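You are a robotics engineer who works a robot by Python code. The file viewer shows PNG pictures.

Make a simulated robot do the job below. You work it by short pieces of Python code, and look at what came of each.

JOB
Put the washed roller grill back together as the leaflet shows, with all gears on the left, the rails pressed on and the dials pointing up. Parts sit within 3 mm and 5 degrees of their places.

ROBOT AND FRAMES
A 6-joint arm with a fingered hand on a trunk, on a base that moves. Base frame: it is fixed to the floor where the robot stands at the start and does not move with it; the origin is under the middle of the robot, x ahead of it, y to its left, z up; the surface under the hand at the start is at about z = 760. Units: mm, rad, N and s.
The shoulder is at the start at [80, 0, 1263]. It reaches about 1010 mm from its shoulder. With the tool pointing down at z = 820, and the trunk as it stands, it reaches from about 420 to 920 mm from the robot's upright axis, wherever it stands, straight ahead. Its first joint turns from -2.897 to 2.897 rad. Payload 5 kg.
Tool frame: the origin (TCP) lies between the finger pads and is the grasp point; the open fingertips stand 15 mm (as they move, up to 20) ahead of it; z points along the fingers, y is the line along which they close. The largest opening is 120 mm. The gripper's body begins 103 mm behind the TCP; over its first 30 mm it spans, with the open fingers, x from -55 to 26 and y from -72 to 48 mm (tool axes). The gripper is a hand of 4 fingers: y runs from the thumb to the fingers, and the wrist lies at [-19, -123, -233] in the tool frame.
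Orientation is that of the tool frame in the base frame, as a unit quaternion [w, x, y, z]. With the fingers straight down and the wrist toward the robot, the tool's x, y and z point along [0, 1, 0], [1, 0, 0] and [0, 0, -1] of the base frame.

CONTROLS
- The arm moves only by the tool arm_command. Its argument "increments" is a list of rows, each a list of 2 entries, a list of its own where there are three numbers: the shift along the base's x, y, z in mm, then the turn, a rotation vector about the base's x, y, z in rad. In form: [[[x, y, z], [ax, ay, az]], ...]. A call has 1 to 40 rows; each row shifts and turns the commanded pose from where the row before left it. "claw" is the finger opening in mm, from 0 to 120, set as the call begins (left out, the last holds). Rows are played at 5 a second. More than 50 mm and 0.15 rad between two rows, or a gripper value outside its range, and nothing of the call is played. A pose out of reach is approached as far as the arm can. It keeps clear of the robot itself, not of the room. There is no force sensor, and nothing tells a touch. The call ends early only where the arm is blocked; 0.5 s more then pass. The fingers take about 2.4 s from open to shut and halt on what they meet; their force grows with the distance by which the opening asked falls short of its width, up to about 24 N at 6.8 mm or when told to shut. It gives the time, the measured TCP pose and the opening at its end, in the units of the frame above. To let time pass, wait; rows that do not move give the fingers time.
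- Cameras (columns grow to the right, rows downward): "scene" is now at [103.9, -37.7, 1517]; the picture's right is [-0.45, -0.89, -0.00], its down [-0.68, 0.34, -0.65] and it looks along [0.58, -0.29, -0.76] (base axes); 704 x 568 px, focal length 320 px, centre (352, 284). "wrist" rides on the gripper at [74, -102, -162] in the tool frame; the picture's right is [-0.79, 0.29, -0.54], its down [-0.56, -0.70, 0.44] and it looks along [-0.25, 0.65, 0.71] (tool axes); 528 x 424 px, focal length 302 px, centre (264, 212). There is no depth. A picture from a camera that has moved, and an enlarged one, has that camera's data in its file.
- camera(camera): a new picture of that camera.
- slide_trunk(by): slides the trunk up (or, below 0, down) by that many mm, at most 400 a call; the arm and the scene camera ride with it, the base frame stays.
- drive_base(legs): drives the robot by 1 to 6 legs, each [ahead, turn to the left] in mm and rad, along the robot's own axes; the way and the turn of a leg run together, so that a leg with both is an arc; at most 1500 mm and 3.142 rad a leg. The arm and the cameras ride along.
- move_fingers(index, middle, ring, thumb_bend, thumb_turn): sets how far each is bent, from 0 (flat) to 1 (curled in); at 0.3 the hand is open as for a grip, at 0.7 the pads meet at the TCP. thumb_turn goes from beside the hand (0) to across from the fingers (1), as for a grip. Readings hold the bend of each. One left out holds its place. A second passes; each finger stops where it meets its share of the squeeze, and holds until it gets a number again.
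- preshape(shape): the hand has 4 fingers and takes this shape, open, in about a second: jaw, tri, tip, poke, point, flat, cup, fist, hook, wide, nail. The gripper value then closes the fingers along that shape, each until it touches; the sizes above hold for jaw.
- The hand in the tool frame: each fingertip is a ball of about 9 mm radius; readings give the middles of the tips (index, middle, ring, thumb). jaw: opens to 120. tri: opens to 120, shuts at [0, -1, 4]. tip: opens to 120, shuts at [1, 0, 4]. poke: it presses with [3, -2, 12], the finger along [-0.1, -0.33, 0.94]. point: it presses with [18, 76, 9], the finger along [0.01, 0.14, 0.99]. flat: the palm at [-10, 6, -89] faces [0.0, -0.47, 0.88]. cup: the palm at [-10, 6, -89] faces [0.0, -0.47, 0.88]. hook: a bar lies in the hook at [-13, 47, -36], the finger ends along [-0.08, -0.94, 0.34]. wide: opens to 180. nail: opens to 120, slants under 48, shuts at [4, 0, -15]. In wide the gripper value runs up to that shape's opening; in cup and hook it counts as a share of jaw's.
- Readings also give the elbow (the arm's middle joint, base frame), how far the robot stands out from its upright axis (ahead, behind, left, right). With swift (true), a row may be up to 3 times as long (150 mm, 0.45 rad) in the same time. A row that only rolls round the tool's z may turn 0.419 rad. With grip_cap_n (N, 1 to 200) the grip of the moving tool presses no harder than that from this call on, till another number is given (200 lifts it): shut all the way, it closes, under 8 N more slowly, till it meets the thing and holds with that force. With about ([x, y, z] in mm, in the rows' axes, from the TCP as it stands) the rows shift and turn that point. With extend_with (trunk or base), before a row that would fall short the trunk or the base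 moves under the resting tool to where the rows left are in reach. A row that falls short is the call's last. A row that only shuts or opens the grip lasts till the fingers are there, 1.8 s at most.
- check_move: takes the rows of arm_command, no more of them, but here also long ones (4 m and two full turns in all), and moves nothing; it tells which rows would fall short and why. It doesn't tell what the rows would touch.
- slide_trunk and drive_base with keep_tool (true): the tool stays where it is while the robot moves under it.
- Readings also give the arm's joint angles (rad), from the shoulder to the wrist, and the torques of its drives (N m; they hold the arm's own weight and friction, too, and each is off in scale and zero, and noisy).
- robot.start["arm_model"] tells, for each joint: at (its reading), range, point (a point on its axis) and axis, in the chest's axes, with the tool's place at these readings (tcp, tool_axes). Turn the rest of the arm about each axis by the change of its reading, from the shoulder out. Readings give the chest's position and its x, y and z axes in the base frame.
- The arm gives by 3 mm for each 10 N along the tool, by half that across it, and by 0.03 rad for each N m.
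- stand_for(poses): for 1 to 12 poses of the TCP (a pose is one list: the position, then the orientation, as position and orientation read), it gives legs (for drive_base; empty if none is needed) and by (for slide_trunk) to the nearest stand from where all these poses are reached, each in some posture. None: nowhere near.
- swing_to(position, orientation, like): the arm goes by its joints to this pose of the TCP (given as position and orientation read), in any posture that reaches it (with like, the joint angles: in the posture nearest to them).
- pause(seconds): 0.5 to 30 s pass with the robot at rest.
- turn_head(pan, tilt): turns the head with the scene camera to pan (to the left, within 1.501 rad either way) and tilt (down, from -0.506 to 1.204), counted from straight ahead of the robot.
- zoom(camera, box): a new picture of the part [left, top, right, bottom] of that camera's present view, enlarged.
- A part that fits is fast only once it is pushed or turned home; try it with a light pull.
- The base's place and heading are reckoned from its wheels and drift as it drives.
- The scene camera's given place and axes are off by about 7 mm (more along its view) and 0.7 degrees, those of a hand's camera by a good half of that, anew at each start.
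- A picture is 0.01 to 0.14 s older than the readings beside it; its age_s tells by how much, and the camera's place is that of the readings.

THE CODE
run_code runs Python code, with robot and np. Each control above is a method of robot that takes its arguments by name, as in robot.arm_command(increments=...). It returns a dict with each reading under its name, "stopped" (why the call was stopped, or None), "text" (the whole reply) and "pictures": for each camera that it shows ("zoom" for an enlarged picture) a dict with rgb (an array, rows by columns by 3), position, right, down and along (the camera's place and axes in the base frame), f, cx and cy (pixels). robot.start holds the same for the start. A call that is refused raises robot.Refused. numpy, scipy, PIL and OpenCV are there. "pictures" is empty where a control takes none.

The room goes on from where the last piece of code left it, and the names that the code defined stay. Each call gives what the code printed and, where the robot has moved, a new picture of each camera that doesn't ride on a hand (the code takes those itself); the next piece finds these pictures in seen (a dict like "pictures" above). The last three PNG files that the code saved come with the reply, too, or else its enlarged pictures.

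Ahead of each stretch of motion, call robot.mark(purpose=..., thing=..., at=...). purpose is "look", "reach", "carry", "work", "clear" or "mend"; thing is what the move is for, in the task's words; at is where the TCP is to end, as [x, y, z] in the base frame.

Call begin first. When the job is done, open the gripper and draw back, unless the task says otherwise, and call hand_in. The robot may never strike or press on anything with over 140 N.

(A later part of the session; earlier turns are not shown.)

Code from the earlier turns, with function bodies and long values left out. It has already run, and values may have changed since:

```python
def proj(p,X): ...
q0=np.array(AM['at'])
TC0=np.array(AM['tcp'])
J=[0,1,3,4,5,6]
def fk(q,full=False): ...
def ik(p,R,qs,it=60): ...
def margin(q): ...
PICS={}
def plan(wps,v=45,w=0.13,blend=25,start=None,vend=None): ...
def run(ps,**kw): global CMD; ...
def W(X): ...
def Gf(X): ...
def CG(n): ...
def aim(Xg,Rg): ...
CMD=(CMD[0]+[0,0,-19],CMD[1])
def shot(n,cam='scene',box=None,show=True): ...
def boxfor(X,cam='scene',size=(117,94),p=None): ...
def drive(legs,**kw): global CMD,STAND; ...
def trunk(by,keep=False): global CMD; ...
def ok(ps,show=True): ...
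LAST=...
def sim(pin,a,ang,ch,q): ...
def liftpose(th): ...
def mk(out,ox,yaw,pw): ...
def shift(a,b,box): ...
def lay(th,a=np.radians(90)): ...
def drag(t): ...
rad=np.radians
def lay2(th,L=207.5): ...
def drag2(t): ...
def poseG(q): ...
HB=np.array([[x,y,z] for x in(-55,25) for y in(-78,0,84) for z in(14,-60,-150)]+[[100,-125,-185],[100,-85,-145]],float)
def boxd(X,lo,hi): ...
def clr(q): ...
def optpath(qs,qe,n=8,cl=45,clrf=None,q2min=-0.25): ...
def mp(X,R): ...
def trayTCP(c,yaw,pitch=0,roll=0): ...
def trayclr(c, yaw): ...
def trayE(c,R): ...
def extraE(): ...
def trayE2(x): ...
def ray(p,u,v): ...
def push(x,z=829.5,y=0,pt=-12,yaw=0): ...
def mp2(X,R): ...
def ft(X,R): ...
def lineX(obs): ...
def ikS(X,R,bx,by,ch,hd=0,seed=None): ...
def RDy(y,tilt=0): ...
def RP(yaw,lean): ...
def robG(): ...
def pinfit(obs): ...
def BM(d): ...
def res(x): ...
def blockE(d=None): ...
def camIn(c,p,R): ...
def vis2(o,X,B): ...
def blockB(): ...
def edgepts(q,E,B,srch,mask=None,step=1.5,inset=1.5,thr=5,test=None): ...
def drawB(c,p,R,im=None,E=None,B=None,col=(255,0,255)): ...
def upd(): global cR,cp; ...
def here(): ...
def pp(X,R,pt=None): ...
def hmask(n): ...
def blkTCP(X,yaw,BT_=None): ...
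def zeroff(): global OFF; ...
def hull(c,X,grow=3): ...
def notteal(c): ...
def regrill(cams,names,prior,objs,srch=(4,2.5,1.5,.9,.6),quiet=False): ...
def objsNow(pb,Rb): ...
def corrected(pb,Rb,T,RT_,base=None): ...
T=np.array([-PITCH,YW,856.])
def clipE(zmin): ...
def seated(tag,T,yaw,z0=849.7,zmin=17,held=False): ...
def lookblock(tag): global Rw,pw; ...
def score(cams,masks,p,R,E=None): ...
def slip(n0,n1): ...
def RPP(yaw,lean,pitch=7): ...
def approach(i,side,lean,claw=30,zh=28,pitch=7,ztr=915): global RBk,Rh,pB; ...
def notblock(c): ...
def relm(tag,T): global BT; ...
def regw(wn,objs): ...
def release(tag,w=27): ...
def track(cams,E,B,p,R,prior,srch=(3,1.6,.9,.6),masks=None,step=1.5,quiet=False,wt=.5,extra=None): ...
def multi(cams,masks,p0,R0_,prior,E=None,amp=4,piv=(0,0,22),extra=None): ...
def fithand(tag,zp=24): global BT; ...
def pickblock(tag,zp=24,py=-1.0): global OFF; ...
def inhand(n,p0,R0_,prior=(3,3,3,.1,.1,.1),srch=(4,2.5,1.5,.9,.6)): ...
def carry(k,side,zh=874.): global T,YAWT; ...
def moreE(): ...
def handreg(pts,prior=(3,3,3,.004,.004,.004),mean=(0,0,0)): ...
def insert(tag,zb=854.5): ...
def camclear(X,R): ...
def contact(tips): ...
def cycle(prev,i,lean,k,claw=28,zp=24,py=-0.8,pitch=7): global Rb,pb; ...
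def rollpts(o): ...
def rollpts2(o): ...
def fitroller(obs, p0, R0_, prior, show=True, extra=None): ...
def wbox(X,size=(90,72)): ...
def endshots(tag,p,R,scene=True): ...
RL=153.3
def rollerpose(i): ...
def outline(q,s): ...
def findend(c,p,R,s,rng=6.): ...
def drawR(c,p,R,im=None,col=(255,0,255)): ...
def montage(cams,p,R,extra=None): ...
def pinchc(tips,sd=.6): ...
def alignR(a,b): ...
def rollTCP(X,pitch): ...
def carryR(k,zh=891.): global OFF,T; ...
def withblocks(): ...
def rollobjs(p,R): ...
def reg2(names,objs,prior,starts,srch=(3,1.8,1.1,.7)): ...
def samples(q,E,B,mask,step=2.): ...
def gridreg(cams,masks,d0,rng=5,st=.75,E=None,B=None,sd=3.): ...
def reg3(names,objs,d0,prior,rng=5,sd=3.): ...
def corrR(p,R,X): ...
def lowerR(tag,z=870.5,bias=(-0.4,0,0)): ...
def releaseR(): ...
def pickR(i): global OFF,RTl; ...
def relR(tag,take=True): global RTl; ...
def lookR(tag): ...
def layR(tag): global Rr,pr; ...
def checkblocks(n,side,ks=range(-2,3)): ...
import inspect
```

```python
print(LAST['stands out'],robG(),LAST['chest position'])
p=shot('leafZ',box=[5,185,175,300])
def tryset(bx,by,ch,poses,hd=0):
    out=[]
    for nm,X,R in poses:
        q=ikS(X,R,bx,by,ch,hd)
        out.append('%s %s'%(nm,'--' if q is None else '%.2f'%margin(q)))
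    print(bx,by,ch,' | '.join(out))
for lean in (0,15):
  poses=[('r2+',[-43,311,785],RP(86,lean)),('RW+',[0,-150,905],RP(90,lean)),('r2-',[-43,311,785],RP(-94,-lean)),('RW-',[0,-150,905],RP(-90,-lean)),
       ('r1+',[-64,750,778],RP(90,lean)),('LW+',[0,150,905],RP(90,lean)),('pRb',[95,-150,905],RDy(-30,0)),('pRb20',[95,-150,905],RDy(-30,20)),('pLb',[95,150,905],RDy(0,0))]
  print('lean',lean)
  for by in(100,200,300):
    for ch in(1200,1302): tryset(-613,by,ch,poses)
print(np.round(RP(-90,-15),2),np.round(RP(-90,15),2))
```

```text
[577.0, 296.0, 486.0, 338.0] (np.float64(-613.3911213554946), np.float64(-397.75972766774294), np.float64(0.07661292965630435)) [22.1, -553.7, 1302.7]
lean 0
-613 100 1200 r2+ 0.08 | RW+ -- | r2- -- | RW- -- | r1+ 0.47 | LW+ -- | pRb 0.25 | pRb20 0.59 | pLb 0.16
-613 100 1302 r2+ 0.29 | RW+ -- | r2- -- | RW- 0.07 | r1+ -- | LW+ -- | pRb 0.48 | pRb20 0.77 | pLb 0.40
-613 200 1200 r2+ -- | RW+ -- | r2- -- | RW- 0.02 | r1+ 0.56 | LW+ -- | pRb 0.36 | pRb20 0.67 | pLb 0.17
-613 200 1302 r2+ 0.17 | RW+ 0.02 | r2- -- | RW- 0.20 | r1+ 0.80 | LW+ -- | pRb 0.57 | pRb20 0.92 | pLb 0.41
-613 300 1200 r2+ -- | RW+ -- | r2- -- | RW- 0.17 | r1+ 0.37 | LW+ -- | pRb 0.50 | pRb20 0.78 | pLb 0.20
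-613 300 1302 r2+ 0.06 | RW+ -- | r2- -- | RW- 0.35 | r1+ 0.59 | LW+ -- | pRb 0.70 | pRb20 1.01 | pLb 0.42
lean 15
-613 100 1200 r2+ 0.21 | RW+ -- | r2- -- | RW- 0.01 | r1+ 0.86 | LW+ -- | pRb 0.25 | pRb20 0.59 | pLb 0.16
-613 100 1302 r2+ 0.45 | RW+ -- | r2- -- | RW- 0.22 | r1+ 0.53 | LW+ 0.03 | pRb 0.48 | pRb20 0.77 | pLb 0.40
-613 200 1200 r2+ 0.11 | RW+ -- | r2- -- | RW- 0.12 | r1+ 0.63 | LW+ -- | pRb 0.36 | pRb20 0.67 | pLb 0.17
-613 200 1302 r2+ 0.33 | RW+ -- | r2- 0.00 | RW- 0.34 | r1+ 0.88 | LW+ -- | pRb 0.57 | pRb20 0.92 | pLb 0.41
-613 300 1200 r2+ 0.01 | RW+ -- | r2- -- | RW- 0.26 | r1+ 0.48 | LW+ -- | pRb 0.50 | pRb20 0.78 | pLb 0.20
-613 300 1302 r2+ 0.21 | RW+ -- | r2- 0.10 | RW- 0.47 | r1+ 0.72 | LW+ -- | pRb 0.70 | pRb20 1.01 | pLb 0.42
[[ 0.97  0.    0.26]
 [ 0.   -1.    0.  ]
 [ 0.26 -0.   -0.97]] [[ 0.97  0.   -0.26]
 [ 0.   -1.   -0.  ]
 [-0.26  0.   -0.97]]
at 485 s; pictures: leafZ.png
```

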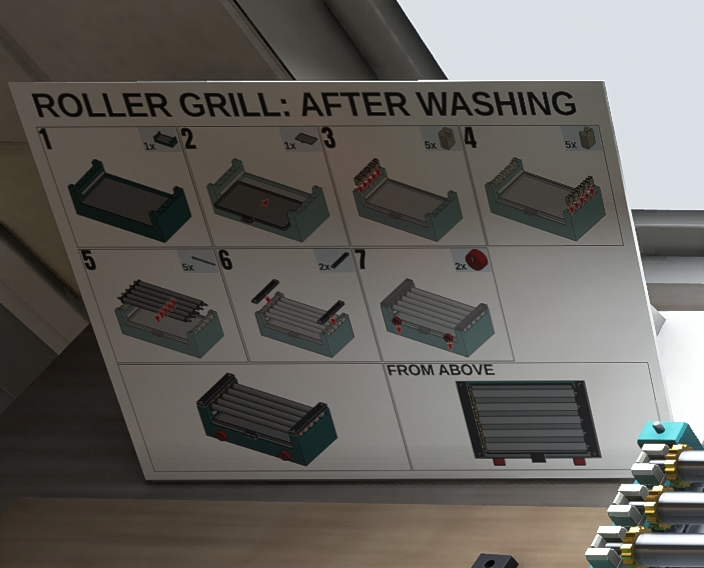

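```python
for lean in (0,15,25):
  poses=[('r2+',[-43,311,785],RP(86,lean)),('RW+',[0,-150,905],RP(90,lean)),('r2-',[-43,311,785],RP(-94,-lean)),('RW-',[0,-150,905],RP(-90,-lean)),
       ('r1+',[-64,750,778],RP(90,lean)),('LW+',[0,150,905],RP(90,lean)),('LW-',[0,150,905],RP(-90,-lean)),('pRb',[95,-150,905],RDy(-30,0)),('pLb',[95,150,905],RDy(0,0))]
  print('lean',lean)
  for bx in (-613,-680):
   for by in(150,300):
    for ch in(1380,1460): tryset(bx,by,ch,poses)
print(robot.start['text'][:1500])
```

```text
lean 0
-613 150 1380 r2+ 0.40 | RW+ 0.07 | r2- 0.03 | RW- 0.29 | r1+ -- | LW+ 0.00 | LW- -- | pRb 0.71 | pLb 0.60
-613 150 1460 r2+ 0.59 | RW+ -- | r2- 0.26 | RW- 0.46 | r1+ -- | LW+ 0.17 | LW- 0.11 | pRb 0.92 | pLb 0.82
-613 300 1380 r2+ 0.23 | RW+ -- | r2- 0.10 | RW- 0.51 | r1+ 0.79 | LW+ -- | LW- 0.10 | pRb 0.90 | pLb 0.61
-613 300 1460 r2+ 0.43 | RW+ -- | r2- 0.30 | RW- 0.70 | r1+ 0.52 | LW+ 0.12 | LW- 0.27 | pRb 0.67 | pLb 0.82
-680 150 1380 r2+ 0.48 | RW+ -- | r2- 0.18 | RW- 0.37 | r1+ -- | LW+ 0.13 | LW- 0.05 | pRb 0.84 | pLb 0.71
-680 150 1460 r2+ 0.70 | RW+ -- | r2- -- | RW- 0.55 | r1+ -- | LW+ 0.31 | LW- 0.22 | pRb 0.84 | pLb 0.92
-680 300 1380 r2+ 0.34 | RW+ -- | r2- 0.20 | RW- 0.62 | r1+ 0.47 | LW+ 0.12 | LW- 0.18 | pRb 0.38 | pLb 0.73
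-680 300 1460 r2+ 0.58 | RW+ -- | r2- 0.43 | RW- 0.51 | r1+ -- | LW+ 0.29 | LW- 0.35 | pRb -- | pLb 0.95
lean 15
-613 150 1380 r2+ 0.58 | RW+ 0.05 | r2- 0.14 | RW- 0.46 | r1+ 0.51 | LW+ 0.13 | LW- 0.11 | pRb 0.71 | pLb 0.60
-613 150 1460 r2+ 0.77 | RW+ 0.25 | r2- 0.34 | RW- 0.65 | r1+ -- | LW+ 0.29 | LW- 0.27 | pRb 0.92 | pLb 0.82
-613 300 1380 r2+ 0.38 | RW+ -- | r2- 0.26 | RW- 0.65 | r1+ 0.93 | LW+ 0.03 | LW- 0.28 | pRb 0.90 | pLb 0.61
-613 300 1460 r2+ 0.57 | RW+ -- | r2- 0.45 | RW- 0.85 | r1+ 0.90 | LW+ 0.19 | LW- 0.46 | pRb 0.67 | pLb 0.82
-680 150 1380 r2+ 0.62 | RW+ 0.28 | r2- 0.25 | RW- 0.51 | r1+ -- | LW+ 0.23 | LW- 0.19 | pRb 0.84 | pLb 0.71
-680 150 1460 r2+ 0.82 | RW+ -- | r2- 0.49 | RW- 0.70 | r1+ -- | LW+ 0.39 | LW- 0.36 | pRb 0.84 | pLb 0.92
-680 300 1380 r2+ 0.46 | RW+ -- | r2- 0.34 | RW- 0.73 | r1+ 0.92 | LW+ 0.16 | LW- 0.34 | pRb 0.38 | pLb 0.73
-680 300 1460 r2+ 0.65 | RW+ -- | r2- 0.53 | RW- 0.91 | r1+ 0.42 | LW+ 0.33 | LW- 0.51 | pRb -- | pLb 0.95
lean 25
-613 150 1380 r2+ 0.73 | RW+ 0.10 | r2- 0.23 | RW- 0.61 | r1+ 0.71 | LW+ 0.24 | LW- 0.24 | pRb 0.71 | pLb 0.60
-613 150 1460 r2+ 0.92 | RW+ 0.27 | r2- 0.41 | RW- 0.81 | r1+ -- | LW+ 0.41 | LW- 0.41 | pRb 0.92 | pLb 0.82
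-613 300 1380 r2+ 0.51 | RW+ -- | r2- 0.39 | RW- 0.78 | r1+ 1.05 | LW+ 0.12 | LW- 0.43 | pRb 0.90 | pLb 0.61
-613 300 1460 r2+ 0.69 | RW+ -- | r2- 0.56 | RW- 0.99 | r1+ 1.01 | LW+ 0.27 | LW- 0.62 | pRb 0.67 | pLb 0.82
-680 150 1380 r2+ 0.76 | RW+ 0.26 | r2- 0.33 | RW- 0.65 | r1+ -- | LW+ 0.33 | LW- 0.31 | pRb 0.84 | pLb 0.71
-680 150 1460 r2+ 0.95 | RW+ 0.31 | r2- 0.49 | RW- 0.84 | r1+ -- | LW+ 0.49 | LW- 0.48 | pRb 0.84 | pLb 0.92
-680 300 1380 r2+ 0.57 | RW+ -- | r2- 0.46 | RW- 0.85 | r1+ 1.06 | LW+ 0.23 | LW- 0.48 | pRb 0.38 | pLb 0.73
-680 300 1460 r2+ 0.76 | RW+ -- | r2- 0.64 | RW- 1.04 | r1+ 0.69 | LW+ 0.39 | LW- 0.66 | pRb -- | pLb 0.95
time: 0.0
position: [424.8, -574.8, 1067.6]
orientation: [0.0, 0.708, 0.706, 0.0]
width: 119.5
shape: jaw
bend: [0.3, 0.3, 0.3, 0.3, 0.97]
fingertips: [[8.2, 67.8, 3.7], [-13.8, 68.5, 5.7], [-35.8, 68.7, 0.1], [0.2, -69.2, 1.7]]
joint angles: [1.213, 1.028, 0.0, 1.339, 0.67, -2.007, -0.808]
joint torques: [-0.78, 26.71, -1.23, 8.12, 0.93, 0.89, -0.02]
elbow: [208.3, -345.1, 1082.7]
trunk travel left (down, up): [-542.0, 298.0]
robot x, y, heading: [0.8, -2.2, -0.003]
stands out: [517.0, 296.0, 338.0, 651.0]
chest position: [-0.4, -1.1, 1262.5]
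chest axes: [[1.0, 0.0, -0.0001], [0.0, 1.0, 0.0002], [0.0001, -0.0002, 1.0]]
head pan, tilt: [-0.468, 0.866]
at 485 s; pictures: none, as the robot has not moved
```

```python
X0,R0=here();print(X0,np.round(R0,2))
tg=aim([-75,-370,945],RDy(-20,10))
robot.mark(purpose='clear',thing='roller',at=tg[0].tolist())
p1=(CMD[0]-CMD[1][:,2]*42,CMD[1])
p2=(p1[0]+[0,-15,0]+[0,0,945-p1[0][2]],CMD[1])
ps=plan([p1,p2,tg],v=45,w=0.13,blend=20);print(ok(ps))
for p,R in ps: print(np.round(Gf(p)),end=' ')
r=run(ps)
shot('rolL',box=boxfor([0,140,870]));shot('rolR',box=boxfor([0,-140,870]))
```

```text
[-75.52   3.31 873.  ] [[-0.01  0.74  0.67]
 [ 1.   -0.01  0.02]
 [ 0.02  0.67 -0.74]]
rows 14 bad [4, 5, 6, 7, 8, 9, 10, 11, 12, 13] min margin 0.00 max step 0.73 elbow z 948 q end [-0.01  0.54  0.    2.01 -0.08 -2.01  0.3 ]
every row is in reach
False
[-86.   0. 888.] [-101.   -3.  916.] [-97. -27. 945.] [-94. -69. 945.] [ -92. -110.  945.] [ -89. -152.  945.] [ -86. -193.  945.] [ -84. -234.  945.] [ -81. -276.  945.] [ -79. -312.  945.] [ -77. -338.  945.] [ -76. -356.  945.] [ -75. -366.  945.] [ -75. -370.  945.] stopped None t 488.5 pos [538.5, -705.5, 944.4] w 27.8 q [-0.202, 0.086, 0.0, 2.426, -0.407, -1.759, 0.328]
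  err [-0.58  0.82 -0.6 ] [ 2.3 -0.9 -3.5] tips [[10.6, 23.6, 4.6], [-11.2, 22.8, 4.5], [-33.7, -7.9, -65.6], [-0.8, -23.5, 3.9]]
at 489 s; pictures: scene, rolL.png, rolR.png
```

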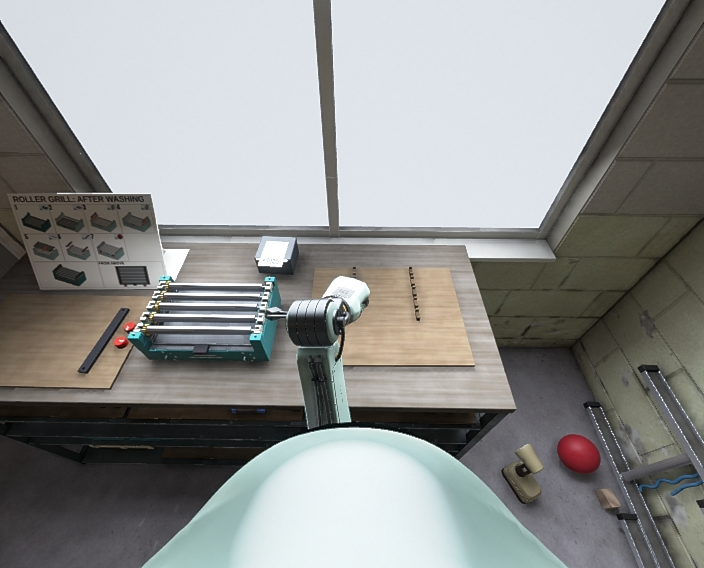

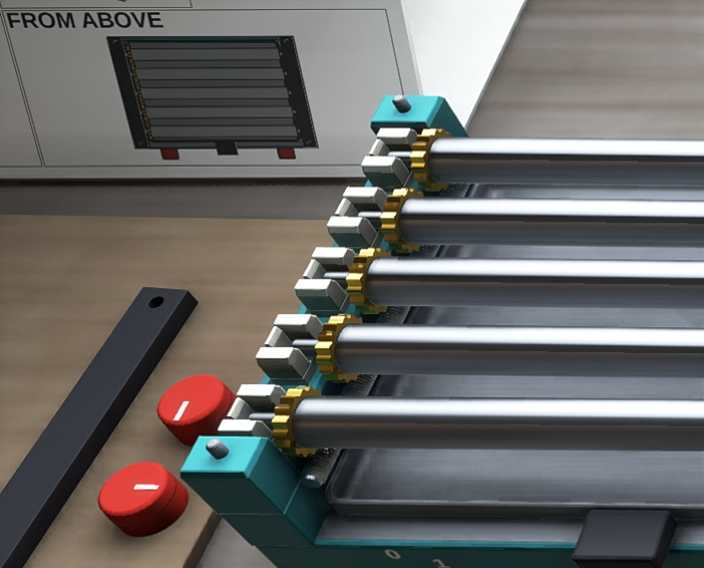

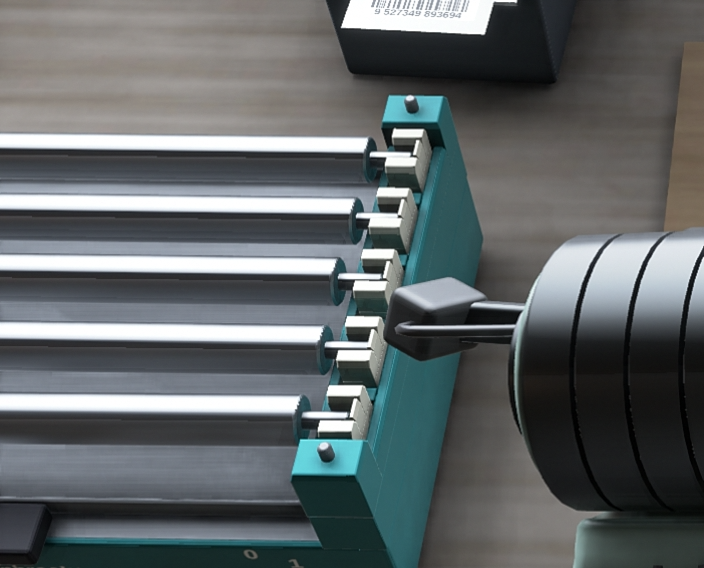

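```python
print(LAST['chest position'],LAST['joint angles'],LAST['elbow'],LAST['trunk travel left (down, up)'])
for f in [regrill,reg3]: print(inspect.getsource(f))
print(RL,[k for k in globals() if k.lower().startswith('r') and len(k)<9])
from PIL import Image
import cv2
cs,dd=regrill([CG('rolL'),CG('rolR')],['rolL','rolR'],(3,3,3,.005,.005,.005),[])
print(dd)
def circ(c,ax,r,n=40):
    a=np.linspace(0,2*np.pi,n);u=np.cross(ax,[0.3,0.5,.81]);u/=np.linalg.norm(u);v=np.cross(ax,u);return np.array(c)+r*(np.cos(a)[:,None]*u+np.sin(a)[:,None]*v)
def dots(im,c,X,col=(255,0,255),sc=1,r=12):
    for u in proj(c,np.array(X))*sc: cv2.circle(im,tuple(((u-.5)*16).astype(int)),r,col,-1,cv2.LINE_AA,4)
ims=[]
for c,s in zip(cs,(1,-1)):
    im=cv2.resize(c['rgb'],None,fx=2,fy=2,interpolation=cv2.INTER_CUBIC)
    for k in range(-2,3):
        if s==1: dots(im,c,circ([k*35.9,128.5,869.5],np.array([0,1.,0]),14.5),sc=2)
        else: dots(im,c,circ([k*35.9,-133.,869.5],np.array([0,1.,0]),10.5),sc=2)
        dots(im,c,[[k*35.9,s*y,869.5] for y in np.arange(135,153,2)],sc=2,col=(0,255,0))
    ims.append(im[150:1000,400:1000])
Image.fromarray(np.hstack(ims)).save('ov.png')
```

```text
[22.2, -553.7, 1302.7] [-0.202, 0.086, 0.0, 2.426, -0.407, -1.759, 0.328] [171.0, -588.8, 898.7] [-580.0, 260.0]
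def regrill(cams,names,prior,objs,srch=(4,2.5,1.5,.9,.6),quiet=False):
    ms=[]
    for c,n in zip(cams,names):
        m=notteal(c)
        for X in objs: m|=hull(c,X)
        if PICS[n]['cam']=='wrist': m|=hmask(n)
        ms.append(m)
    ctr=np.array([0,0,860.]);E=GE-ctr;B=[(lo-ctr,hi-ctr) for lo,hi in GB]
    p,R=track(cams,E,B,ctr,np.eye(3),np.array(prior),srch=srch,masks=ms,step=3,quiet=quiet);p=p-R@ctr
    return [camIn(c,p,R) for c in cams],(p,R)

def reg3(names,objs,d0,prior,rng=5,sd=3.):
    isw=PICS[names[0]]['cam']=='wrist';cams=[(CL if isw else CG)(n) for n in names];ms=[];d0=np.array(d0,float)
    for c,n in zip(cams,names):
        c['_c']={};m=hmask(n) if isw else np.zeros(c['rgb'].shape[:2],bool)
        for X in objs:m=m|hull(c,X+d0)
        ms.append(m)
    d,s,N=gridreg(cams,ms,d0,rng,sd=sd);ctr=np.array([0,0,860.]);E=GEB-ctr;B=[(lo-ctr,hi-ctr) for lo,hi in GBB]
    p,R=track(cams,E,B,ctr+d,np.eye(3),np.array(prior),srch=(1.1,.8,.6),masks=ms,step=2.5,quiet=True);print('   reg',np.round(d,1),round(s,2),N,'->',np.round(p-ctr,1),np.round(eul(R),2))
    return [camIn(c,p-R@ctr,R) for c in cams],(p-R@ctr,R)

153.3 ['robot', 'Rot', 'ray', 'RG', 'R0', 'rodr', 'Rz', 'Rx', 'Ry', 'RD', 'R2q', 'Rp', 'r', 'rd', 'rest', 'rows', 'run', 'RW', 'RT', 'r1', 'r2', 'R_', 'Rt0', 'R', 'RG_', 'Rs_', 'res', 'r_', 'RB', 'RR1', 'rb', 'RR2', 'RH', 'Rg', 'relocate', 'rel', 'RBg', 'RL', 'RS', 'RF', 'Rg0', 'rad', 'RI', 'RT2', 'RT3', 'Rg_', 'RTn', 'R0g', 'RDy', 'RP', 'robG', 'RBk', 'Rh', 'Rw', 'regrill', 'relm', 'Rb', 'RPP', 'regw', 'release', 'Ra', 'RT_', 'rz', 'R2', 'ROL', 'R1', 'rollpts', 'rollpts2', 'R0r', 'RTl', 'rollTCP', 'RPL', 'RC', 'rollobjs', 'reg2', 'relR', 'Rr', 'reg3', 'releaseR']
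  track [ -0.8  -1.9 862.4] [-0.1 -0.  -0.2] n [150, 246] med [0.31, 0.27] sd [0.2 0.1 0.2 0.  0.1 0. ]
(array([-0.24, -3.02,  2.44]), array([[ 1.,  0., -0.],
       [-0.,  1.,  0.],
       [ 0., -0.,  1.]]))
at 489 s; pictures: ov.png
```

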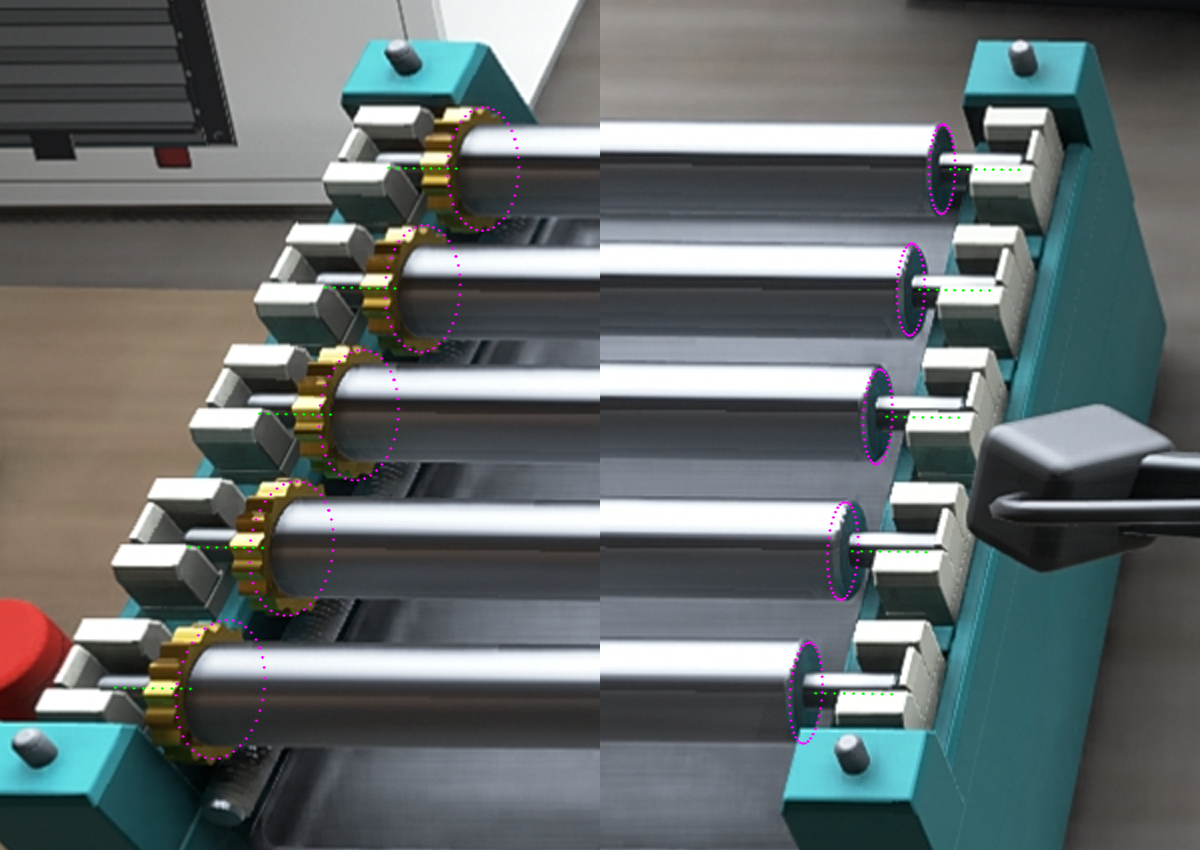

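```python
am=robot.start['arm_model'];print([ (j['range']) for j in am['joints']] if 'joints' in am else am)
q=np.array(LAST['joint angles']);cp=np.array(LAST['chest position']);cR=np.array(LAST['chest axes']).T
o=fk(q);print(cR@o[0]+cp,LAST['position'])
print(ik(cR.T@(CMD[0]-cp),cR.T@CMD[1],q))
```

```text
{'at': [1.21231, 1.0273, 0.0, 1.33902, 0.67056, -2.00713, -0.80861], 'range': [[-2.86234, 2.86234], [-1.15192, 2.16421], [0.0, 0.0], [0.03491, 2.56563], [-2.86234, 2.86234], [-2.00713, 2.00713], [-3.00197, 3.00197]], 'point': [[79.9, 0.3, 105.1], [79.9, 0.3, 0.1], [116.6, -97.6, -63.1], [209.2, -344.8, -177.3], [245.6, -441.9, -126.6], [302.4, -593.4, 38.5], [344.5, -593.4, -17.5]], 'axis': [[0.0001, -0.0002, -1.0], [-0.9364, -0.3509, 0.0], [0.0, 0.0, 0.0], [-0.9364, -0.3509, 0.0], [0.2456, -0.6553, 0.7144], [-0.578, -0.6906, -0.4348], [0.6015, -0.0005, -0.7988]], 'slides': [False, False, False, False, False, False, False], 'tcp': [425.2, -574.1, -194.6], 'tool_axes': [[0.0002, 1.0, -0.0005], [1.0, -0.0002, -0.0003], [-0.0003, -0.0005, -1.0]]}
[ 537.06 -706.5   944.25] [538.5, -705.5, 944.4]
(array([-0.01,  0.54,  0.  ,  2.01, -0.08, -2.01,  0.3 ]), np.float64(0.6257375898396054))
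at 489 s; pictures: none, as the robot has not moved
```

```python
am=robot.start['arm_model'];R0=np.array(am['tool_axes']).T
U_,_,V_=np.linalg.svd(R0);R0=U_@V_
print(ik(cR.T@(CMD[0]-cp),cR.T@CMD[1],q),q0,TC0)
print(np.round(HB) if len(HB)<60 else (len(HB),HB.min(0),HB.max(0)))
```

```text
(array([-0.2 ,  0.09,  0.  ,  2.42, -0.41, -1.76,  0.32]), np.float64(4.0011475095149606e-09)) [ 1.21  1.03  0.    1.34  0.67 -2.01 -0.81] [ 425.2 -574.1 -194.6]
[[ -55.  -78.   14.]
 [ -55.  -78.  -60.]
 [ -55.  -78. -150.]
 [ -55.    0.   14.]
 [ -55.    0.  -60.]
 [ -55.    0. -150.]
 [ -55.   84.   14.]
 [ -55.   84.  -60.]
 [ -55.   84. -150.]
 [  25.  -78.   14.]
 [  25.  -78.  -60.]
 [  25.  -78. -150.]
 [  25.    0.   14.]
 [  25.    0.  -60.]
 [  25.    0. -150.]
 [  25.   84.   14.]
 [  25.   84.  -60.]
 [  25.   84. -150.]
 [ 100. -125. -185.]
 [ 100.  -85. -145.]]
at 489 s; pictures: none, as the robot has not moved
```

```python
HP=[]  # (x,y,z,r) balls of the hand in tip shape, ~30 open
HP+=[(1.5,24,5,9),(0,-25,3,9),(4,45,-25,11),(0,-45,-25,12),(8,58,-60,13),(0,-55,-60,14),(-14,55,-55,13),(-40,55,-55,14),(-40,20,-35,14),(-14,20,-35,13)]
HP+=[(x,y,z,15) for x in(-42,12) for y in(-58,34) for z in(-100,-140)]
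HP+=[(-19,-60,-175,48),(-19,-123,-233,62),(74,-102,-162,28)]
HP=np.array(HP,float)
OBS=[((-220,-1000,0),(400,790,763)),((-184,228,0),(140,707,770)),((-104,-164,700),(104,164,865)),((-104,136,700),(104,164,892)),((-104,-164,700),(104,-136,892)),((-116,-18,822),(-100,18,834)),((140,205,700),(260,625,1030))]
def hclear(X,R,skip=2):
    P=X+HP[skip:,:3]@R.T;return min((boxd(P,lo,hi)-HP[skip:,3]).min() for lo,hi in OBS)
def Dpick(al): 
    p=np.array([np.cos(rad(al)),np.sin(rad(al)),0]);a=np.array([0,0,-1.]);return np.c_[p,np.cross(a,p),a]
DPL=np.c_[[0,0,1.],np.cross([1.,0,0],[0,0,1.]),[1.,0,0]]
def graspD(ph,th,sg):
    u=np.array([np.cos(rad(ph)),np.sin(rad(ph)),0]);a=np.array([0,0,1.]);z=np.cos(rad(th))*a+np.sin(rad(th))*u;y=sg*np.cross(a,u);return np.c_[np.cross(y,z),y,z]
def ikall(X,R,bx,by,ch):
    pc=np.array(X,float)-[bx,by,ch];az=-np.arctan2(pc[1],pc[0]-80);out=[]
    for s in [[az,0.8,0,1.3,q5,q6,q7] for q5,q6 in((0,-1),(1.4,-1.2),(-1.4,-1.2),(0,1)) for q7 in(-1.6,1.6)]:
        q,e=ik(pc,R,s,30)
        if e<1e-3 and margin(q)>.12 and q[1]>-.25 and abs(q[0])<2 and not any(abs(q-o).max()<.05 for o in out): out.append(q)
    return out
DA=np.array([-10.8,253.4,780]);DB=np.array([-58,257,780.]);SL=np.array([-116,104.8,793.2]);SR=np.array([-116,-104.8,793.2])
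cand={}
for nm,D,al in(('A',DA,180),('B',DB,-90)):
    for ph in range(120,241,20):
        for th in(20,30,40,50):
            for sg in(1,-1):
                g=graspD(ph,th,sg);c1=hclear(D,Dpick(al)@g);c2=hclear(SL,DPL@g);c3=hclear(SR,DPL@g)
                if c1>6 and max(c2,c3)>6: cand[nm,ph,th,sg]=(c1,c2,c3)
print(len(cand))
import time;t0=time.time()
bx,by,ch=-630,230,1250
for k,c in cand.items():
    nm,ph,th,sg=k;g=graspD(ph,th,sg);D,al=(DA,180) if nm=='A' else (DB,-90)
    qp=ikall(D,Dpick(al)@g,bx,by,ch)
    if not qp: continue
    s=''
    for t,S in(('L',SL),('R',SR)):
        qs=ikall(S,DPL@g,bx,by,ch)
        if qs:
            d,a,b=min(((abs(a-b).max(),a,b) for a in qp for b in qs),key=lambda x:x[0]);s+=' %s d%.1f m%.2f/%.2f %s->%s'%(t,d,margin(a),margin(b),np.round(a[4:],1),np.round(b[4:],1))
    if s: print(k,np.round(c),s)
print(time.time()-t0)
```

```text
5
('A', 180, 20, 1) [15. 17. 17.]  L d3.5 m0.14/0.42 [-0.8 -1.9  1.7]->[-1.9  1.6  0.5] R d3.7 m0.14/0.17 [ 2.4  1.9 -1.4]->[ 1.3 -1.8 -2.8]
('A', 180, 30, 1) [6. 8. 8.]  L d3.4 m0.28/0.34 [-0.8 -1.7  1.8]->[-2.   1.7  0.7] R d3.6 m0.28/0.13 [ 2.4  1.7 -1.3]->[ 1.2 -1.9 -2.7]
('A', 200, 50, -1) [12. 10. 10.]  L d2.6 m0.24/0.26 [-2.6  1.1  1.5]->[-0.2 -1.5  1.6] R d2.7 m0.24/0.54 [-2.6  1.1  1.5]->[ 0.1 -1.5  1.1]
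1.765068769454956
at 489 s; pictures: none, as the robot has not moved
```

```python
def hclear2(X,R,skip=2):
    P=X+HP[skip:,:3]@R.T;M=np.array([boxd(P,lo,hi)-HP[skip:,3] for lo,hi in OBS]);i,j=np.unravel_index(M.argmin(),M.shape);return round(M.min()),i,tuple(HP[skip+j,:3].astype(int).tolist())
for th in(20,35,50):
    for sg in(1,-1):
        g=graspD(180,th,sg);print(th,sg,hclear2(DA,Dpick(180)@g),hclear2(DB,Dpick(-90)@g),hclear2(SL,DPL@g),hclear2(SR,DPL@g))
print(np.round(DPL@graspD(180,30,1),2),np.linalg.det(DPL),np.linalg.det(Dpick(180)))
```

```text
20 1 (15, np.int64(1), (-40, 20, -35)) (-7, np.int64(3), (-42, 34, -140)) (17, np.int64(2), (-40, 20, -35)) (17, np.int64(2), (-40, 20, -35))
20 -1 (7, np.int64(3), (74, -102, -162)) (-13, np.int64(3), (74, -102, -162)) (-9, np.int64(0), (-40, 20, -35)) (-9, np.int64(0), (-40, 20, -35))
35 1 (2, np.int64(1), (-40, 20, -35)) (-23, np.int64(3), (-19, -60, -175)) (4, np.int64(2), (-40, 20, -35)) (4, np.int64(2), (-40, 20, -35))
35 -1 (3, np.int64(3), (-19, -60, -175)) (-23, np.int64(2), (74, -102, -162)) (4, np.int64(0), (-40, 20, -35)) (4, np.int64(0), (-40, 20, -35))
50 1 (-12, np.int64(1), (-40, 20, -35)) (-42, np.int64(2), (-42, 34, -140)) (-10, np.int64(2), (-40, 20, -35)) (-10, np.int64(2), (-40, 20, -35))
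50 -1 (-4, np.int64(3), (-19, -60, -175)) (-66, np.int64(2), (74, -102, -162)) (14, np.int64(2), (4, 45, -25)) (14, np.int64(2), (4, 45, -25))
[[-0.5   0.    0.87]
 [-0.    1.   -0.  ]
 [-0.87 -0.   -0.5 ]] 1.0 1.0
at 489 s; pictures: none, as the robot has not moved
```

```python
seenS={}
for n,p in PICS.items():
    l=p.get('last')
    if l is not None and 'shape' in l: seenS.setdefault((l['shape'],round(l['width']/10)),[]).append((n,p['cam'],l['width'],l['fingertips']))
for k,v in sorted(seenS.items()): print(k,len(v),v[0],[x[0] for x in v if x[1]=='scene'][:8])
```

```text
('nail', 0) 3 ('w38', 'wrist', 0.1, [[6.2, 5.5, -14.0], [-10.8, -1.4, -69.0], [-32.6, -6.0, -77.5], [2.7, -8.6, -16.2]]) ['s38']
('nail', 1) 1 ('w37', 'wrist', 9.2, [[6.3, 5.8, -17.1], [-10.5, -4.5, -61.8], [-33.2, -6.1, -72.1], [3.6, -13.7, -19.2]]) []
('nail', 2) 5 ('w21', 'wrist', 18.8, [[5.5, 17.1, -15.3], [-12.0, -5.0, -62.8], [-33.2, -8.3, -71.0], [3.6, -20.3, -17.3]]) []
('nail', 3) 37 ('w20', 'wrist', 34.2, [[4.5, 24.5, -15.7], [-11.3, -4.9, -56.2], [-32.5, -9.4, -65.4], [3.0, -27.3, -16.8]]) ['s26', 's26b', 's27', 's28', 's41', 's42', 's43', 's46']
('nail', 4) 5 ('w24', 'wrist', 44.4, [[1.6, 32.0, -15.7], [-12.1, -4.2, -54.8], [-33.6, -8.0, -66.0], [3.2, -32.8, -16.6]]) ['s39']
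('nail', 5) 8 ('w29', 'wrist', 45.7, [[1.9, 31.7, -15.4], [-10.7, -4.4, -56.5], [-33.2, -9.4, -65.9], [1.3, -32.6, -16.2]]) ['s29', 's30L', 's30R', 's30T', 'z51']
('nail', 11) 3 ('s19L', 'scene', 108.5, [[-0.4, 69.0, 2.3], [-12.1, -3.9, -49.8], [-32.2, -9.3, -62.7], [-0.3, -69.7, 1.3]]) ['s19L', 's19R']
('nail', 12) 4 ('w34', 'wrist', 117.1, [[-0.3, 66.7, 4.2], [-11.6, -3.8, -54.7], [-32.4, -8.2, -64.9], [-0.1, -69.8, 2.3]]) ['s34']
('tip', 1) 59 ('k4b', 'wrist', 9.0, [[3.2, 9.9, 5.4], [-13.1, -5.2, -60.6], [-32.6, -8.0, -70.4], [0.1, -16.1, 3.3]]) ['z72', 'h4s', 'h4bs', 'k5s', 'h5s', 'k9s', 'h9s', 'k8s']
('tip', 2) 13 ('w68a', 'wrist', 22.0, [[2.0, 18.4, 5.7], [-10.7, -3.6, -58.1], [-33.5, -7.2, -67.9], [0.0, -21.7, 3.1]]) ['z68', 'z69', 'z70', 'z74']
('tip', 3) 29 ('k4a', 'wrist', 31.3, [[1.5, 25.0, 5.0], [-12.5, -3.7, -56.2], [-32.4, -8.0, -65.5], [-0.2, -26.4, 2.6]]) ['c4s', 'r73L', 'r73R', 'r75', 'r77L', 'r77R']
('tip', 4) 8 ('w67', 'wrist', 41.8, [[0.7, 31.7, 5.5], [-11.1, -4.7, -55.0], [-32.9, -7.8, -65.5], [0.2, -31.6, 3.7]]) ['z67', 'z71', 'c1s']
('tri', 1) 22 ('w55', 'wrist', 7.4, [[11.7, 11.1, 5.0], [-10.4, 10.7, 4.1], [-32.9, -6.8, -77.8], [0.0, -15.8, 3.8]]) ['z55', 'z56', 'z57', 'z57L', 'z57R', 'g57L', 'g57R', 'z58']
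('tri', 2) 100 ('z60', 'scene', 23.6, [[11.6, 20.6, 4.6], [-12.1, 20.4, 2.8], [-31.7, -7.9, -66.8], [0.3, -21.0, 2.4]]) ['z60', 'z61', 'z62', 'z62b', 'z62c', 'z63b', 'z63c', 's63']
('tri', 3) 8 ('w78', 'wrist', 27.4, [[10.3, 22.0, 5.4], [-10.9, 22.1, 3.6], [-33.0, -7.8, -64.4], [0.4, -24.7, 2.9]]) ['z78', 'z78b', 'leafZ', 'rolL', 'rolR']
('tri', 4) 3 ('w53', 'wrist', 38.3, [[10.5, 29.1, 5.2], [-11.8, 29.8, 4.3], [-32.8, -7.2, -65.1], [-0.1, -30.4, 4.0]]) ['z53']
('tri', 11) 4 ('w52', 'wrist', 111.7, [[11.5, 66.7, 5.4], [-9.9, 65.1, 5.0], [-33.3, -8.9, -65.2], [0.9, -67.8, 3.6]]) ['z52']
('tri', 12) 6 ('w31', 'wrist', 119.6, [[10.9, 68.2, 4.0], [-12.0, 70.2, 5.0], [-32.4, -8.2, -64.9], [-0.1, -69.8, 2.3]]) ['s31', 's32']
('wide', 13) 3 ('w15', 'wrist', 133.1, [[9.2, 73.9, 1.1], [-13.9, 74.7, 0.7], [-34.9, 75.5, -3.0], [-0.9, -74.3, -1.1]]) []
('wide', 16) 6 ('w16a', 'wrist', 157.9, [[8.5, 85.0, -7.5], [-14.8, 85.0, -8.8], [-34.8, 91.3, -14.1], [-0.3, -80.5, -4.7]]) ['s17']
at 489 s; pictures: none, as the robot has not moved
```

```python
cand={}
for nm,D,al in(('A',DA,180),('B',DB,-90)):
    for ph in range(105,256,15):
        for th in(5,10,15,20,30,40,50):
            for sg in(1,-1):
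                g=graspD(ph,th,sg);c1=hclear(D,Dpick(al)@g);c2=hclear(SL,DPL@g);c3=hclear(SR,DPL@g)
                if c1>3 and max(c2,c3)>3: cand[nm,ph,th,sg]=(c1,c2,c3)
for k,c in cand.items(): print(k,np.round(c),end='; ')
print()
def evalc(k,bx,by,ch,verbose=True):
    nm,ph,th,sg=k;g=graspD(ph,th,sg);D,al=(DA,180) if nm=='A' else (DB,-90)
    qp=ikall(D,Dpick(al)@g,bx,by,ch);out=[]
    if not qp: return out
    for t,S in(('L',SL),('R',SR)):
        qs=ikall(S,DPL@g,bx,by,ch);prs=[(abs(a-b).sum(),a,b) for a in qp for b in qs if a[5]*b[5]>0]
        if prs:
            d,a,b=min(prs,key=lambda x:x[0]);out.append((t,d,a,b))
    return out
for st in [(-630,300,1302),(-700,300,1302),(-700,400,1250)]:
    print(st)
    for k in cand:
        if min(cand[k])<7: continue
        for t,d,a,b in evalc(k,*st): print('  ',k,t,'d%.1f m%.2f/%.2f'%(d,margin(a),margin(b)),np.round(a[4:],1),np.round(b[J],1))
```

```text
('A', 165, 10, 1) [10.  5.  5.]; ('A', 165, 15, 1) [ 9. 10. 10.]; ('A', 165, 20, 1) [ 8. 12. 12.]; ('A', 165, 30, 1) [6. 8. 8.]; ('A', 180, 5, 1) [18. 12. 12.]; ('A', 180, 10, 1) [18. 20. 20.]; ('A', 180, 15, 1) [18. 21. 21.]; ('A', 180, 20, 1) [15. 17. 17.]; ('A', 180, 30, 1) [6. 8. 8.]; ('A', 195, 10, 1) [21.  6.  6.]; ('A', 195, 15, 1) [19. 13. 13.]; ('A', 195, 20, 1) [15. 15. 15.]; ('A', 195, 30, 1) [6. 8. 8.]; ('A', 195, 40, -1) [16.  3.  3.]; ('A', 195, 50, -1) [12. 12. 12.]; ('A', 210, 20, 1) [15.  3.  3.]; ('A', 210, 30, 1) [6. 7. 7.]; ('B', 165, 10, 1) [6. 5. 5.]; ('B', 180, 5, 1) [23. 12. 12.]; ('B', 180, 10, 1) [18. 20. 20.]; ('B', 180, 15, 1) [ 5. 21. 21.]; ('B', 195, 10, 1) [12.  6.  6.]; 
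(-630, 300, 1302)
   ('A', 165, 15, 1) L d7.6 m0.32/0.42 [ 2.5  1.6 -1.8] [ 0.9 -0.   1.7 -1.9  1.6  0.1]
   ('A', 165, 15, 1) R d8.5 m0.32/0.26 [ 2.5  1.6 -1.8] [ 1.2  0.4  1.1 -1.9  1.7 -0.2]
   ('A', 165, 20, 1) L d7.8 m0.31/0.41 [ 2.6  1.5 -1.7] [ 0.9 -0.   1.8 -2.   1.6  0.2]
   ('A', 165, 20, 1) R d8.7 m0.31/0.26 [ 2.6  1.5 -1.7] [ 1.2  0.4  1.2 -2.   1.7 -0.1]
   ('A', 180, 5, 1) L d7.5 m0.14/0.36 [ 2.5  1.9 -1.6] [ 1.   0.   1.5 -1.6  1.6 -0. ]
   ('A', 180, 5, 1) R d6.0 m0.14/0.19 [-0.7 -1.9  1.5] [ 1.2  0.6  0.6  1.4 -1.8  2.8]
   ('A', 180, 10, 1) L d7.5 m0.20/0.36 [ 2.5  1.8 -1.6] [ 1.   0.   1.6 -1.7  1.6  0.1]
   ('A', 180, 10, 1) R d8.1 m0.20/0.21 [ 2.5  1.8 -1.6] [ 1.2  0.6  0.8 -1.8  1.8 -0.2]
   ('A', 180, 15, 1) L d7.5 m0.26/0.36 [ 2.5  1.7 -1.5] [ 1.   0.   1.6 -1.8  1.6  0.2]
   ('A', 180, 15, 1) R d8.3 m0.26/0.21 [ 2.5  1.7 -1.5] [ 1.2  0.5  0.8 -1.8  1.8 -0.1]
   ('A', 180, 20, 1) L d7.4 m0.33/0.34 [ 2.4  1.7 -1.4] [ 1.   0.   1.7 -1.8  1.7  0.3]
   ('A', 180, 20, 1) R d8.4 m0.33/0.21 [ 2.4  1.7 -1.4] [ 1.2  0.5  0.9 -1.9  1.8  0. ]
   ('A', 195, 20, 1) L d7.3 m0.17/0.30 [ 2.4  1.8 -1.2] [ 1.   0.1  1.5 -1.7  1.7  0.4]
   ('A', 195, 20, 1) R d8.3 m0.17/0.17 [ 2.4  1.8 -1.2] [ 1.2  0.7  0.5 -1.8  1.8  0. ]
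   ('A', 195, 50, -1) L d5.1 m0.71/0.43 [ 0.8 -1.1 -2. ] [ 0.4 -0.2  2.1 -0.2 -1.2  1.5]
   ('A', 195, 50, -1) R d4.5 m0.71/0.78 [ 0.8 -1.1 -2. ] [ 0.9  0.1  1.8  0.1 -1.2  1. ]
   ('B', 180, 5, 1) R d7.5 m0.59/0.19 [ 0.2 -1.4 -0.2] [ 1.2  0.6  0.6  1.4 -1.8  2.8]
(-700, 300, 1302)
   ('A', 165, 15, 1) L d7.6 m0.32/0.55 [ 2.5  1.5 -1.7] [ 0.8  0.1  1.6 -2.   1.5  0.1]
   ('A', 165, 15, 1) R d8.1 m0.32/0.39 [ 2.5  1.5 -1.7] [ 1.1  0.5  0.9 -1.9  1.6 -0.2]
   ('A', 165, 20, 1) L d7.7 m0.31/0.54 [ 2.6  1.5 -1.7] [ 0.8  0.1  1.7 -2.   1.5  0.2]
   ('A', 165, 20, 1) R d8.3 m0.31/0.39 [ 2.6  1.5 -1.7] [ 1.   0.5  1.  -2.   1.6 -0.1]
   ('A', 180, 5, 1) L d7.4 m0.24/0.50 [ 2.5  1.8 -1.6] [ 0.9  0.1  1.4 -1.6  1.5 -0. ]
   ('A', 180, 10, 1) L d7.4 m0.28/0.50 [ 2.5  1.7 -1.5] [ 0.9  0.1  1.4 -1.7  1.5  0.1]
   ('A', 180, 10, 1) R d5.7 m0.28/0.19 [-0.7 -1.7  1.6] [ 1.1  0.7  0.4  1.4 -1.7  2.8]
   ('A', 180, 15, 1) L d7.4 m0.34/0.50 [ 2.5  1.7 -1.5] [ 0.8  0.1  1.5 -1.8  1.5  0.2]
   ('A', 180, 15, 1) R d7.9 m0.34/0.34 [ 2.5  1.7 -1.5] [ 1.1  0.7  0.6 -1.8  1.7 -0.2]
   ('A', 180, 20, 1) L d7.3 m0.40/0.48 [ 2.5  1.6 -1.4] [ 0.8  0.1  1.5 -1.9  1.5  0.3]
   ('A', 180, 20, 1) R d8.1 m0.40/0.34 [ 2.5  1.6 -1.4] [ 1.1  0.7  0.7 -1.9  1.7 -0. ]
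   ('A', 195, 15, 1) L d7.2 m0.21/0.46 [ 2.4  1.8 -1.2] [ 0.9  0.2  1.3 -1.6  1.6  0.3]
   ('A', 195, 20, 1) L d7.1 m0.26/0.44 [ 2.4  1.7 -1.2] [ 0.9  0.2  1.4 -1.7  1.6  0.4]
   ('A', 195, 50, -1) L d5.3 m0.90/0.59 [ 0.8 -1.1 -2. ] [ 0.3 -0.   2.  -0.2 -1.3  1.5]
   ('A', 195, 50, -1) R d4.5 m0.90/0.85 [ 0.8 -1.1 -2. ] [ 0.8  0.2  1.6  0.1 -1.2  1.1]
   ('B', 180, 10, 1) R d7.1 m0.65/0.19 [ 0.3 -1.4 -0.1] [ 1.1  0.7  0.4  1.4 -1.7  2.8]
(-700, 400, 1250)
   ('A', 165, 15, 1) L d7.8 m0.23/0.38 [ 2.6  1.6 -2. ] [ 0.9  0.3  1.5 -1.9  1.6  0.1]
   ('A', 165, 20, 1) L d8.0 m0.20/0.37 [ 2.7  1.5 -1.9] [ 0.9  0.3  1.6 -2.   1.6  0.2]
   ('A', 165, 20, 1) R d9.3 m0.20/0.39 [ 2.7  1.5 -1.9] [ 1.1  0.9  0.5 -2.   1.6 -0.2]
   ('A', 180, 5, 1) L d7.4 m0.23/0.37 [ 2.5  1.8 -1.8] [ 1.   0.3  1.3 -1.6  1.6  0. ]
   ('A', 180, 10, 1) L d7.5 m0.28/0.36 [ 2.5  1.7 -1.7] [ 1.   0.3  1.3 -1.7  1.6  0.1]
   ('A', 180, 15, 1) L d7.5 m0.33/0.35 [ 2.5  1.7 -1.7] [ 1.   0.3  1.4 -1.8  1.7  0.2]
   ('A', 180, 20, 1) L d7.5 m0.40/0.21 [-0.6 -1.6  1.5] [ 1.   0.3  1.4  1.3 -1.7 -2.8]
   ('A', 195, 15, 1) L d7.3 m0.21/0.33 [ 2.4  1.8 -1.5] [ 1.   0.4  1.2 -1.6  1.7  0.3]
   ('A', 195, 20, 1) L d7.3 m0.26/0.31 [ 2.4  1.7 -1.4] [ 1.   0.4  1.2 -1.7  1.7  0.4]
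   ('A', 195, 50, -1) L d4.9 m0.70/0.60 [ 0.8 -1.3 -2.1] [ 0.6  0.1  2.  -0.1 -1.4  1.3]
   ('A', 195, 50, -1) R d4.7 m0.70/0.79 [ 0.8 -1.3 -2.1] [ 0.9  0.5  1.5  0.2 -1.2  1. ]
at 489 s; pictures: none, as the robot has not moved
```

```python
def best_ch(X,R,bx,by,chs,seed=None):
    o=[]
    for ch in chs:
        qs=[q for q in ikall(X,R,bx,by,ch) if q[5]<0]
        if qs: q=max(qs,key=margin);o.append((round(margin(q),2),ch,np.round(q[J],1).tolist()))
    return max(o) if o else None
for bx in(-620,-680):
  for by in(150,230,310):
    print(bx,by)
    for th in(10,15):
        g=graspD(180,th,1)
        print('  B',th,'L',best_ch(SL,DPL@g,bx,by,(1100,1200,1300,1400)),'R',best_ch(SR,DPL@g,bx,by,(1100,1200,1300,1400)))
    tryset(bx,by,1470,[('r2-',[-43,311,785],RP(-94,-20)),('RW-',[0,-150,905],RP(-90,-20)),('r1+',[-64,750,778],RP(90,20)),('LW+',[0,150,905],RP(90,20)),('pRb',[95,-150,905],RDy(-30,0))])
```

```text
-620 150
  B 10 L (np.float64(0.2), 1100, [0.7, -0.2, 2.4, 1.3, -1.5, -2.4]) R (np.float64(0.22), 1100, [1.1, 0.2, 1.9, 1.5, -1.8, -2.5])
  B 15 L (np.float64(0.17), 1100, [0.7, -0.2, 2.4, 1.3, -1.5, -2.3]) R (np.float64(0.21), 1200, [1.1, 0.1, 1.8, 1.4, -1.8, -2.7])
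-620 150 1470 r2- 0.41 | RW- 0.75 | r1+ -- | LW+ 0.38 | pRb 0.96
-620 230
  B 10 L (np.float64(0.33), 1100, [0.9, -0.1, 2.2, 1.4, -1.6, -2.4]) R (np.float64(0.3), 1400, [1.2, 0.5, 0.5, 1.3, -1.7, 2.7])
  B 15 L (np.float64(0.37), 1200, [0.9, -0.1, 2.0, 1.4, -1.6, -2.6]) R (np.float64(0.17), 1400, [1.2, 0.4, 0.7, 1.3, -1.7, 2.8])
-620 230 1470 r2- 0.46 | RW- 0.85 | r1+ 0.53 | LW+ 0.31 | pRb 0.91
-620 310
  B 10 L (np.float64(0.27), 1100, [1.0, 0.1, 2.1, 1.5, -1.7, -2.5]) R None
  B 15 L (np.float64(0.27), 1200, [1.0, 0.0, 1.9, 1.4, -1.7, -2.7]) R None
-620 310 1470 r2- 0.55 | RW- 0.96 | r1+ 0.92 | LW+ 0.26 | pRb 0.46
-680 150
  B 10 L (np.float64(0.32), 1200, [0.6, -0.2, 2.0, 1.3, -1.3, -2.7]) R (np.float64(0.32), 1100, [1.0, 0.3, 1.8, 1.5, -1.7, -2.5])
  B 15 L (np.float64(0.45), 1200, [0.6, -0.1, 2.1, 1.3, -1.3, -2.6]) R (np.float64(0.3), 1200, [1.0, 0.2, 1.7, 1.4, -1.7, -2.7])
-680 150 1470 r2- 0.53 | RW- 0.79 | r1+ -- | LW+ 0.46 | pRb 0.80
-680 230
  B 10 L (np.float64(0.44), 1100, [0.8, 0.0, 2.1, 1.4, -1.5, -2.4]) R (np.float64(0.25), 1100, [1.1, 0.4, 1.6, 1.5, -1.8, -2.6])
  B 15 L (np.float64(0.42), 1100, [0.8, 0.1, 2.1, 1.3, -1.6, -2.3]) R (np.float64(0.27), 1400, [1.0, 0.6, 0.4, 1.3, -1.6, 2.7])
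-680 230 1470 r2- 0.55 | RW- 0.90 | r1+ -- | LW+ 0.40 | pRb 0.38
-680 310
  B 10 L (np.float64(0.37), 1100, [0.9, 0.2, 2.0, 1.4, -1.6, -2.5]) R (np.float64(0.2), 1100, [1.1, 0.6, 1.3, 1.5, -1.8, -2.7])
  B 15 L (np.float64(0.34), 1200, [0.9, 0.1, 1.8, 1.4, -1.6, -2.7]) R (np.float64(0.17), 1100, [1.1, 0.6, 1.3, 1.4, -1.8, -2.7])
-680 310 1470 r2- 0.62 | RW- 0.92 | r1+ 0.56 | LW+ 0.38 | pRb --
at 489 s; pictures: none, as the robot has not moved
```

```python
x,y,h=robG();tx,ty=-630,250
a=np.arctan2(ty-y,tx-x);d=np.hypot(tx-x,ty-y)
robot.mark(purpose='reach',thing='rail',at=W([-92,278,1115]).tolist())
r=trunk(170)
r=drive([[0,float(a-rad(h))],[float(d),0],[0,float(-a)]]);print(robG(),r['stopped'])
```

```text
stopped None t 491.1 pos [538.8, -706.4, 1113.5] w 27.8 q [-0.204, 0.089, 0.0, 2.429, -0.41, -1.765, 0.325]
off [-0.28 -0.08 -1.5 ] [22.8, -553.1, 1470.6]
stopped None t 504.0 pos [763.5, -135.8, 1113.1] w 27.8 q [-0.204, 0.089, 0.0, 2.428, -0.408, -1.765, 0.326]
[  22.   -553.8    -0.34] [258.3  50.4  -0.4] [595.0, 296.0, 338.0, 338.0]
off [-1.62 -2.44 -1.9 ]
(np.float64(-591.0329060042242), np.float64(250.61935913742704), np.float64(-3.4184296206417173)) None
at 504 s; pictures: scene
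```

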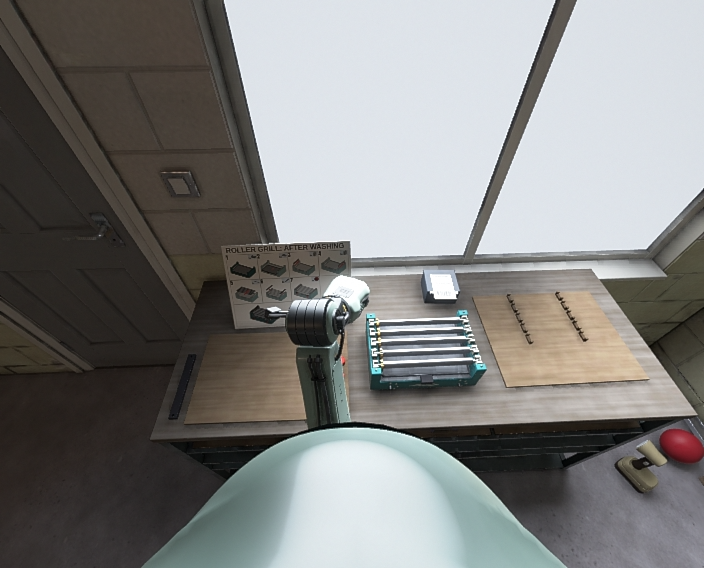

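```python
shot('cL',box=[320,305,437,399]);shot('cR',box=[415,300,532,394])
for n in('cL','cR'): print(n,[np.round(proj(CG(n),np.array([sx*94.8,sy*150.3,886.5]))).tolist() for sx in(1,-1) for sy in (1,-1)])
```

```text
cL [[316.0, 78.0], [876.0, 53.0], [354.0, 414.0], [990.0, 383.0]]
cR [[-255.0, 108.0], [305.0, 84.0], [-217.0, 444.0], [418.0, 413.0]]
at 504 s; pictures: cL.png, cR.png
```

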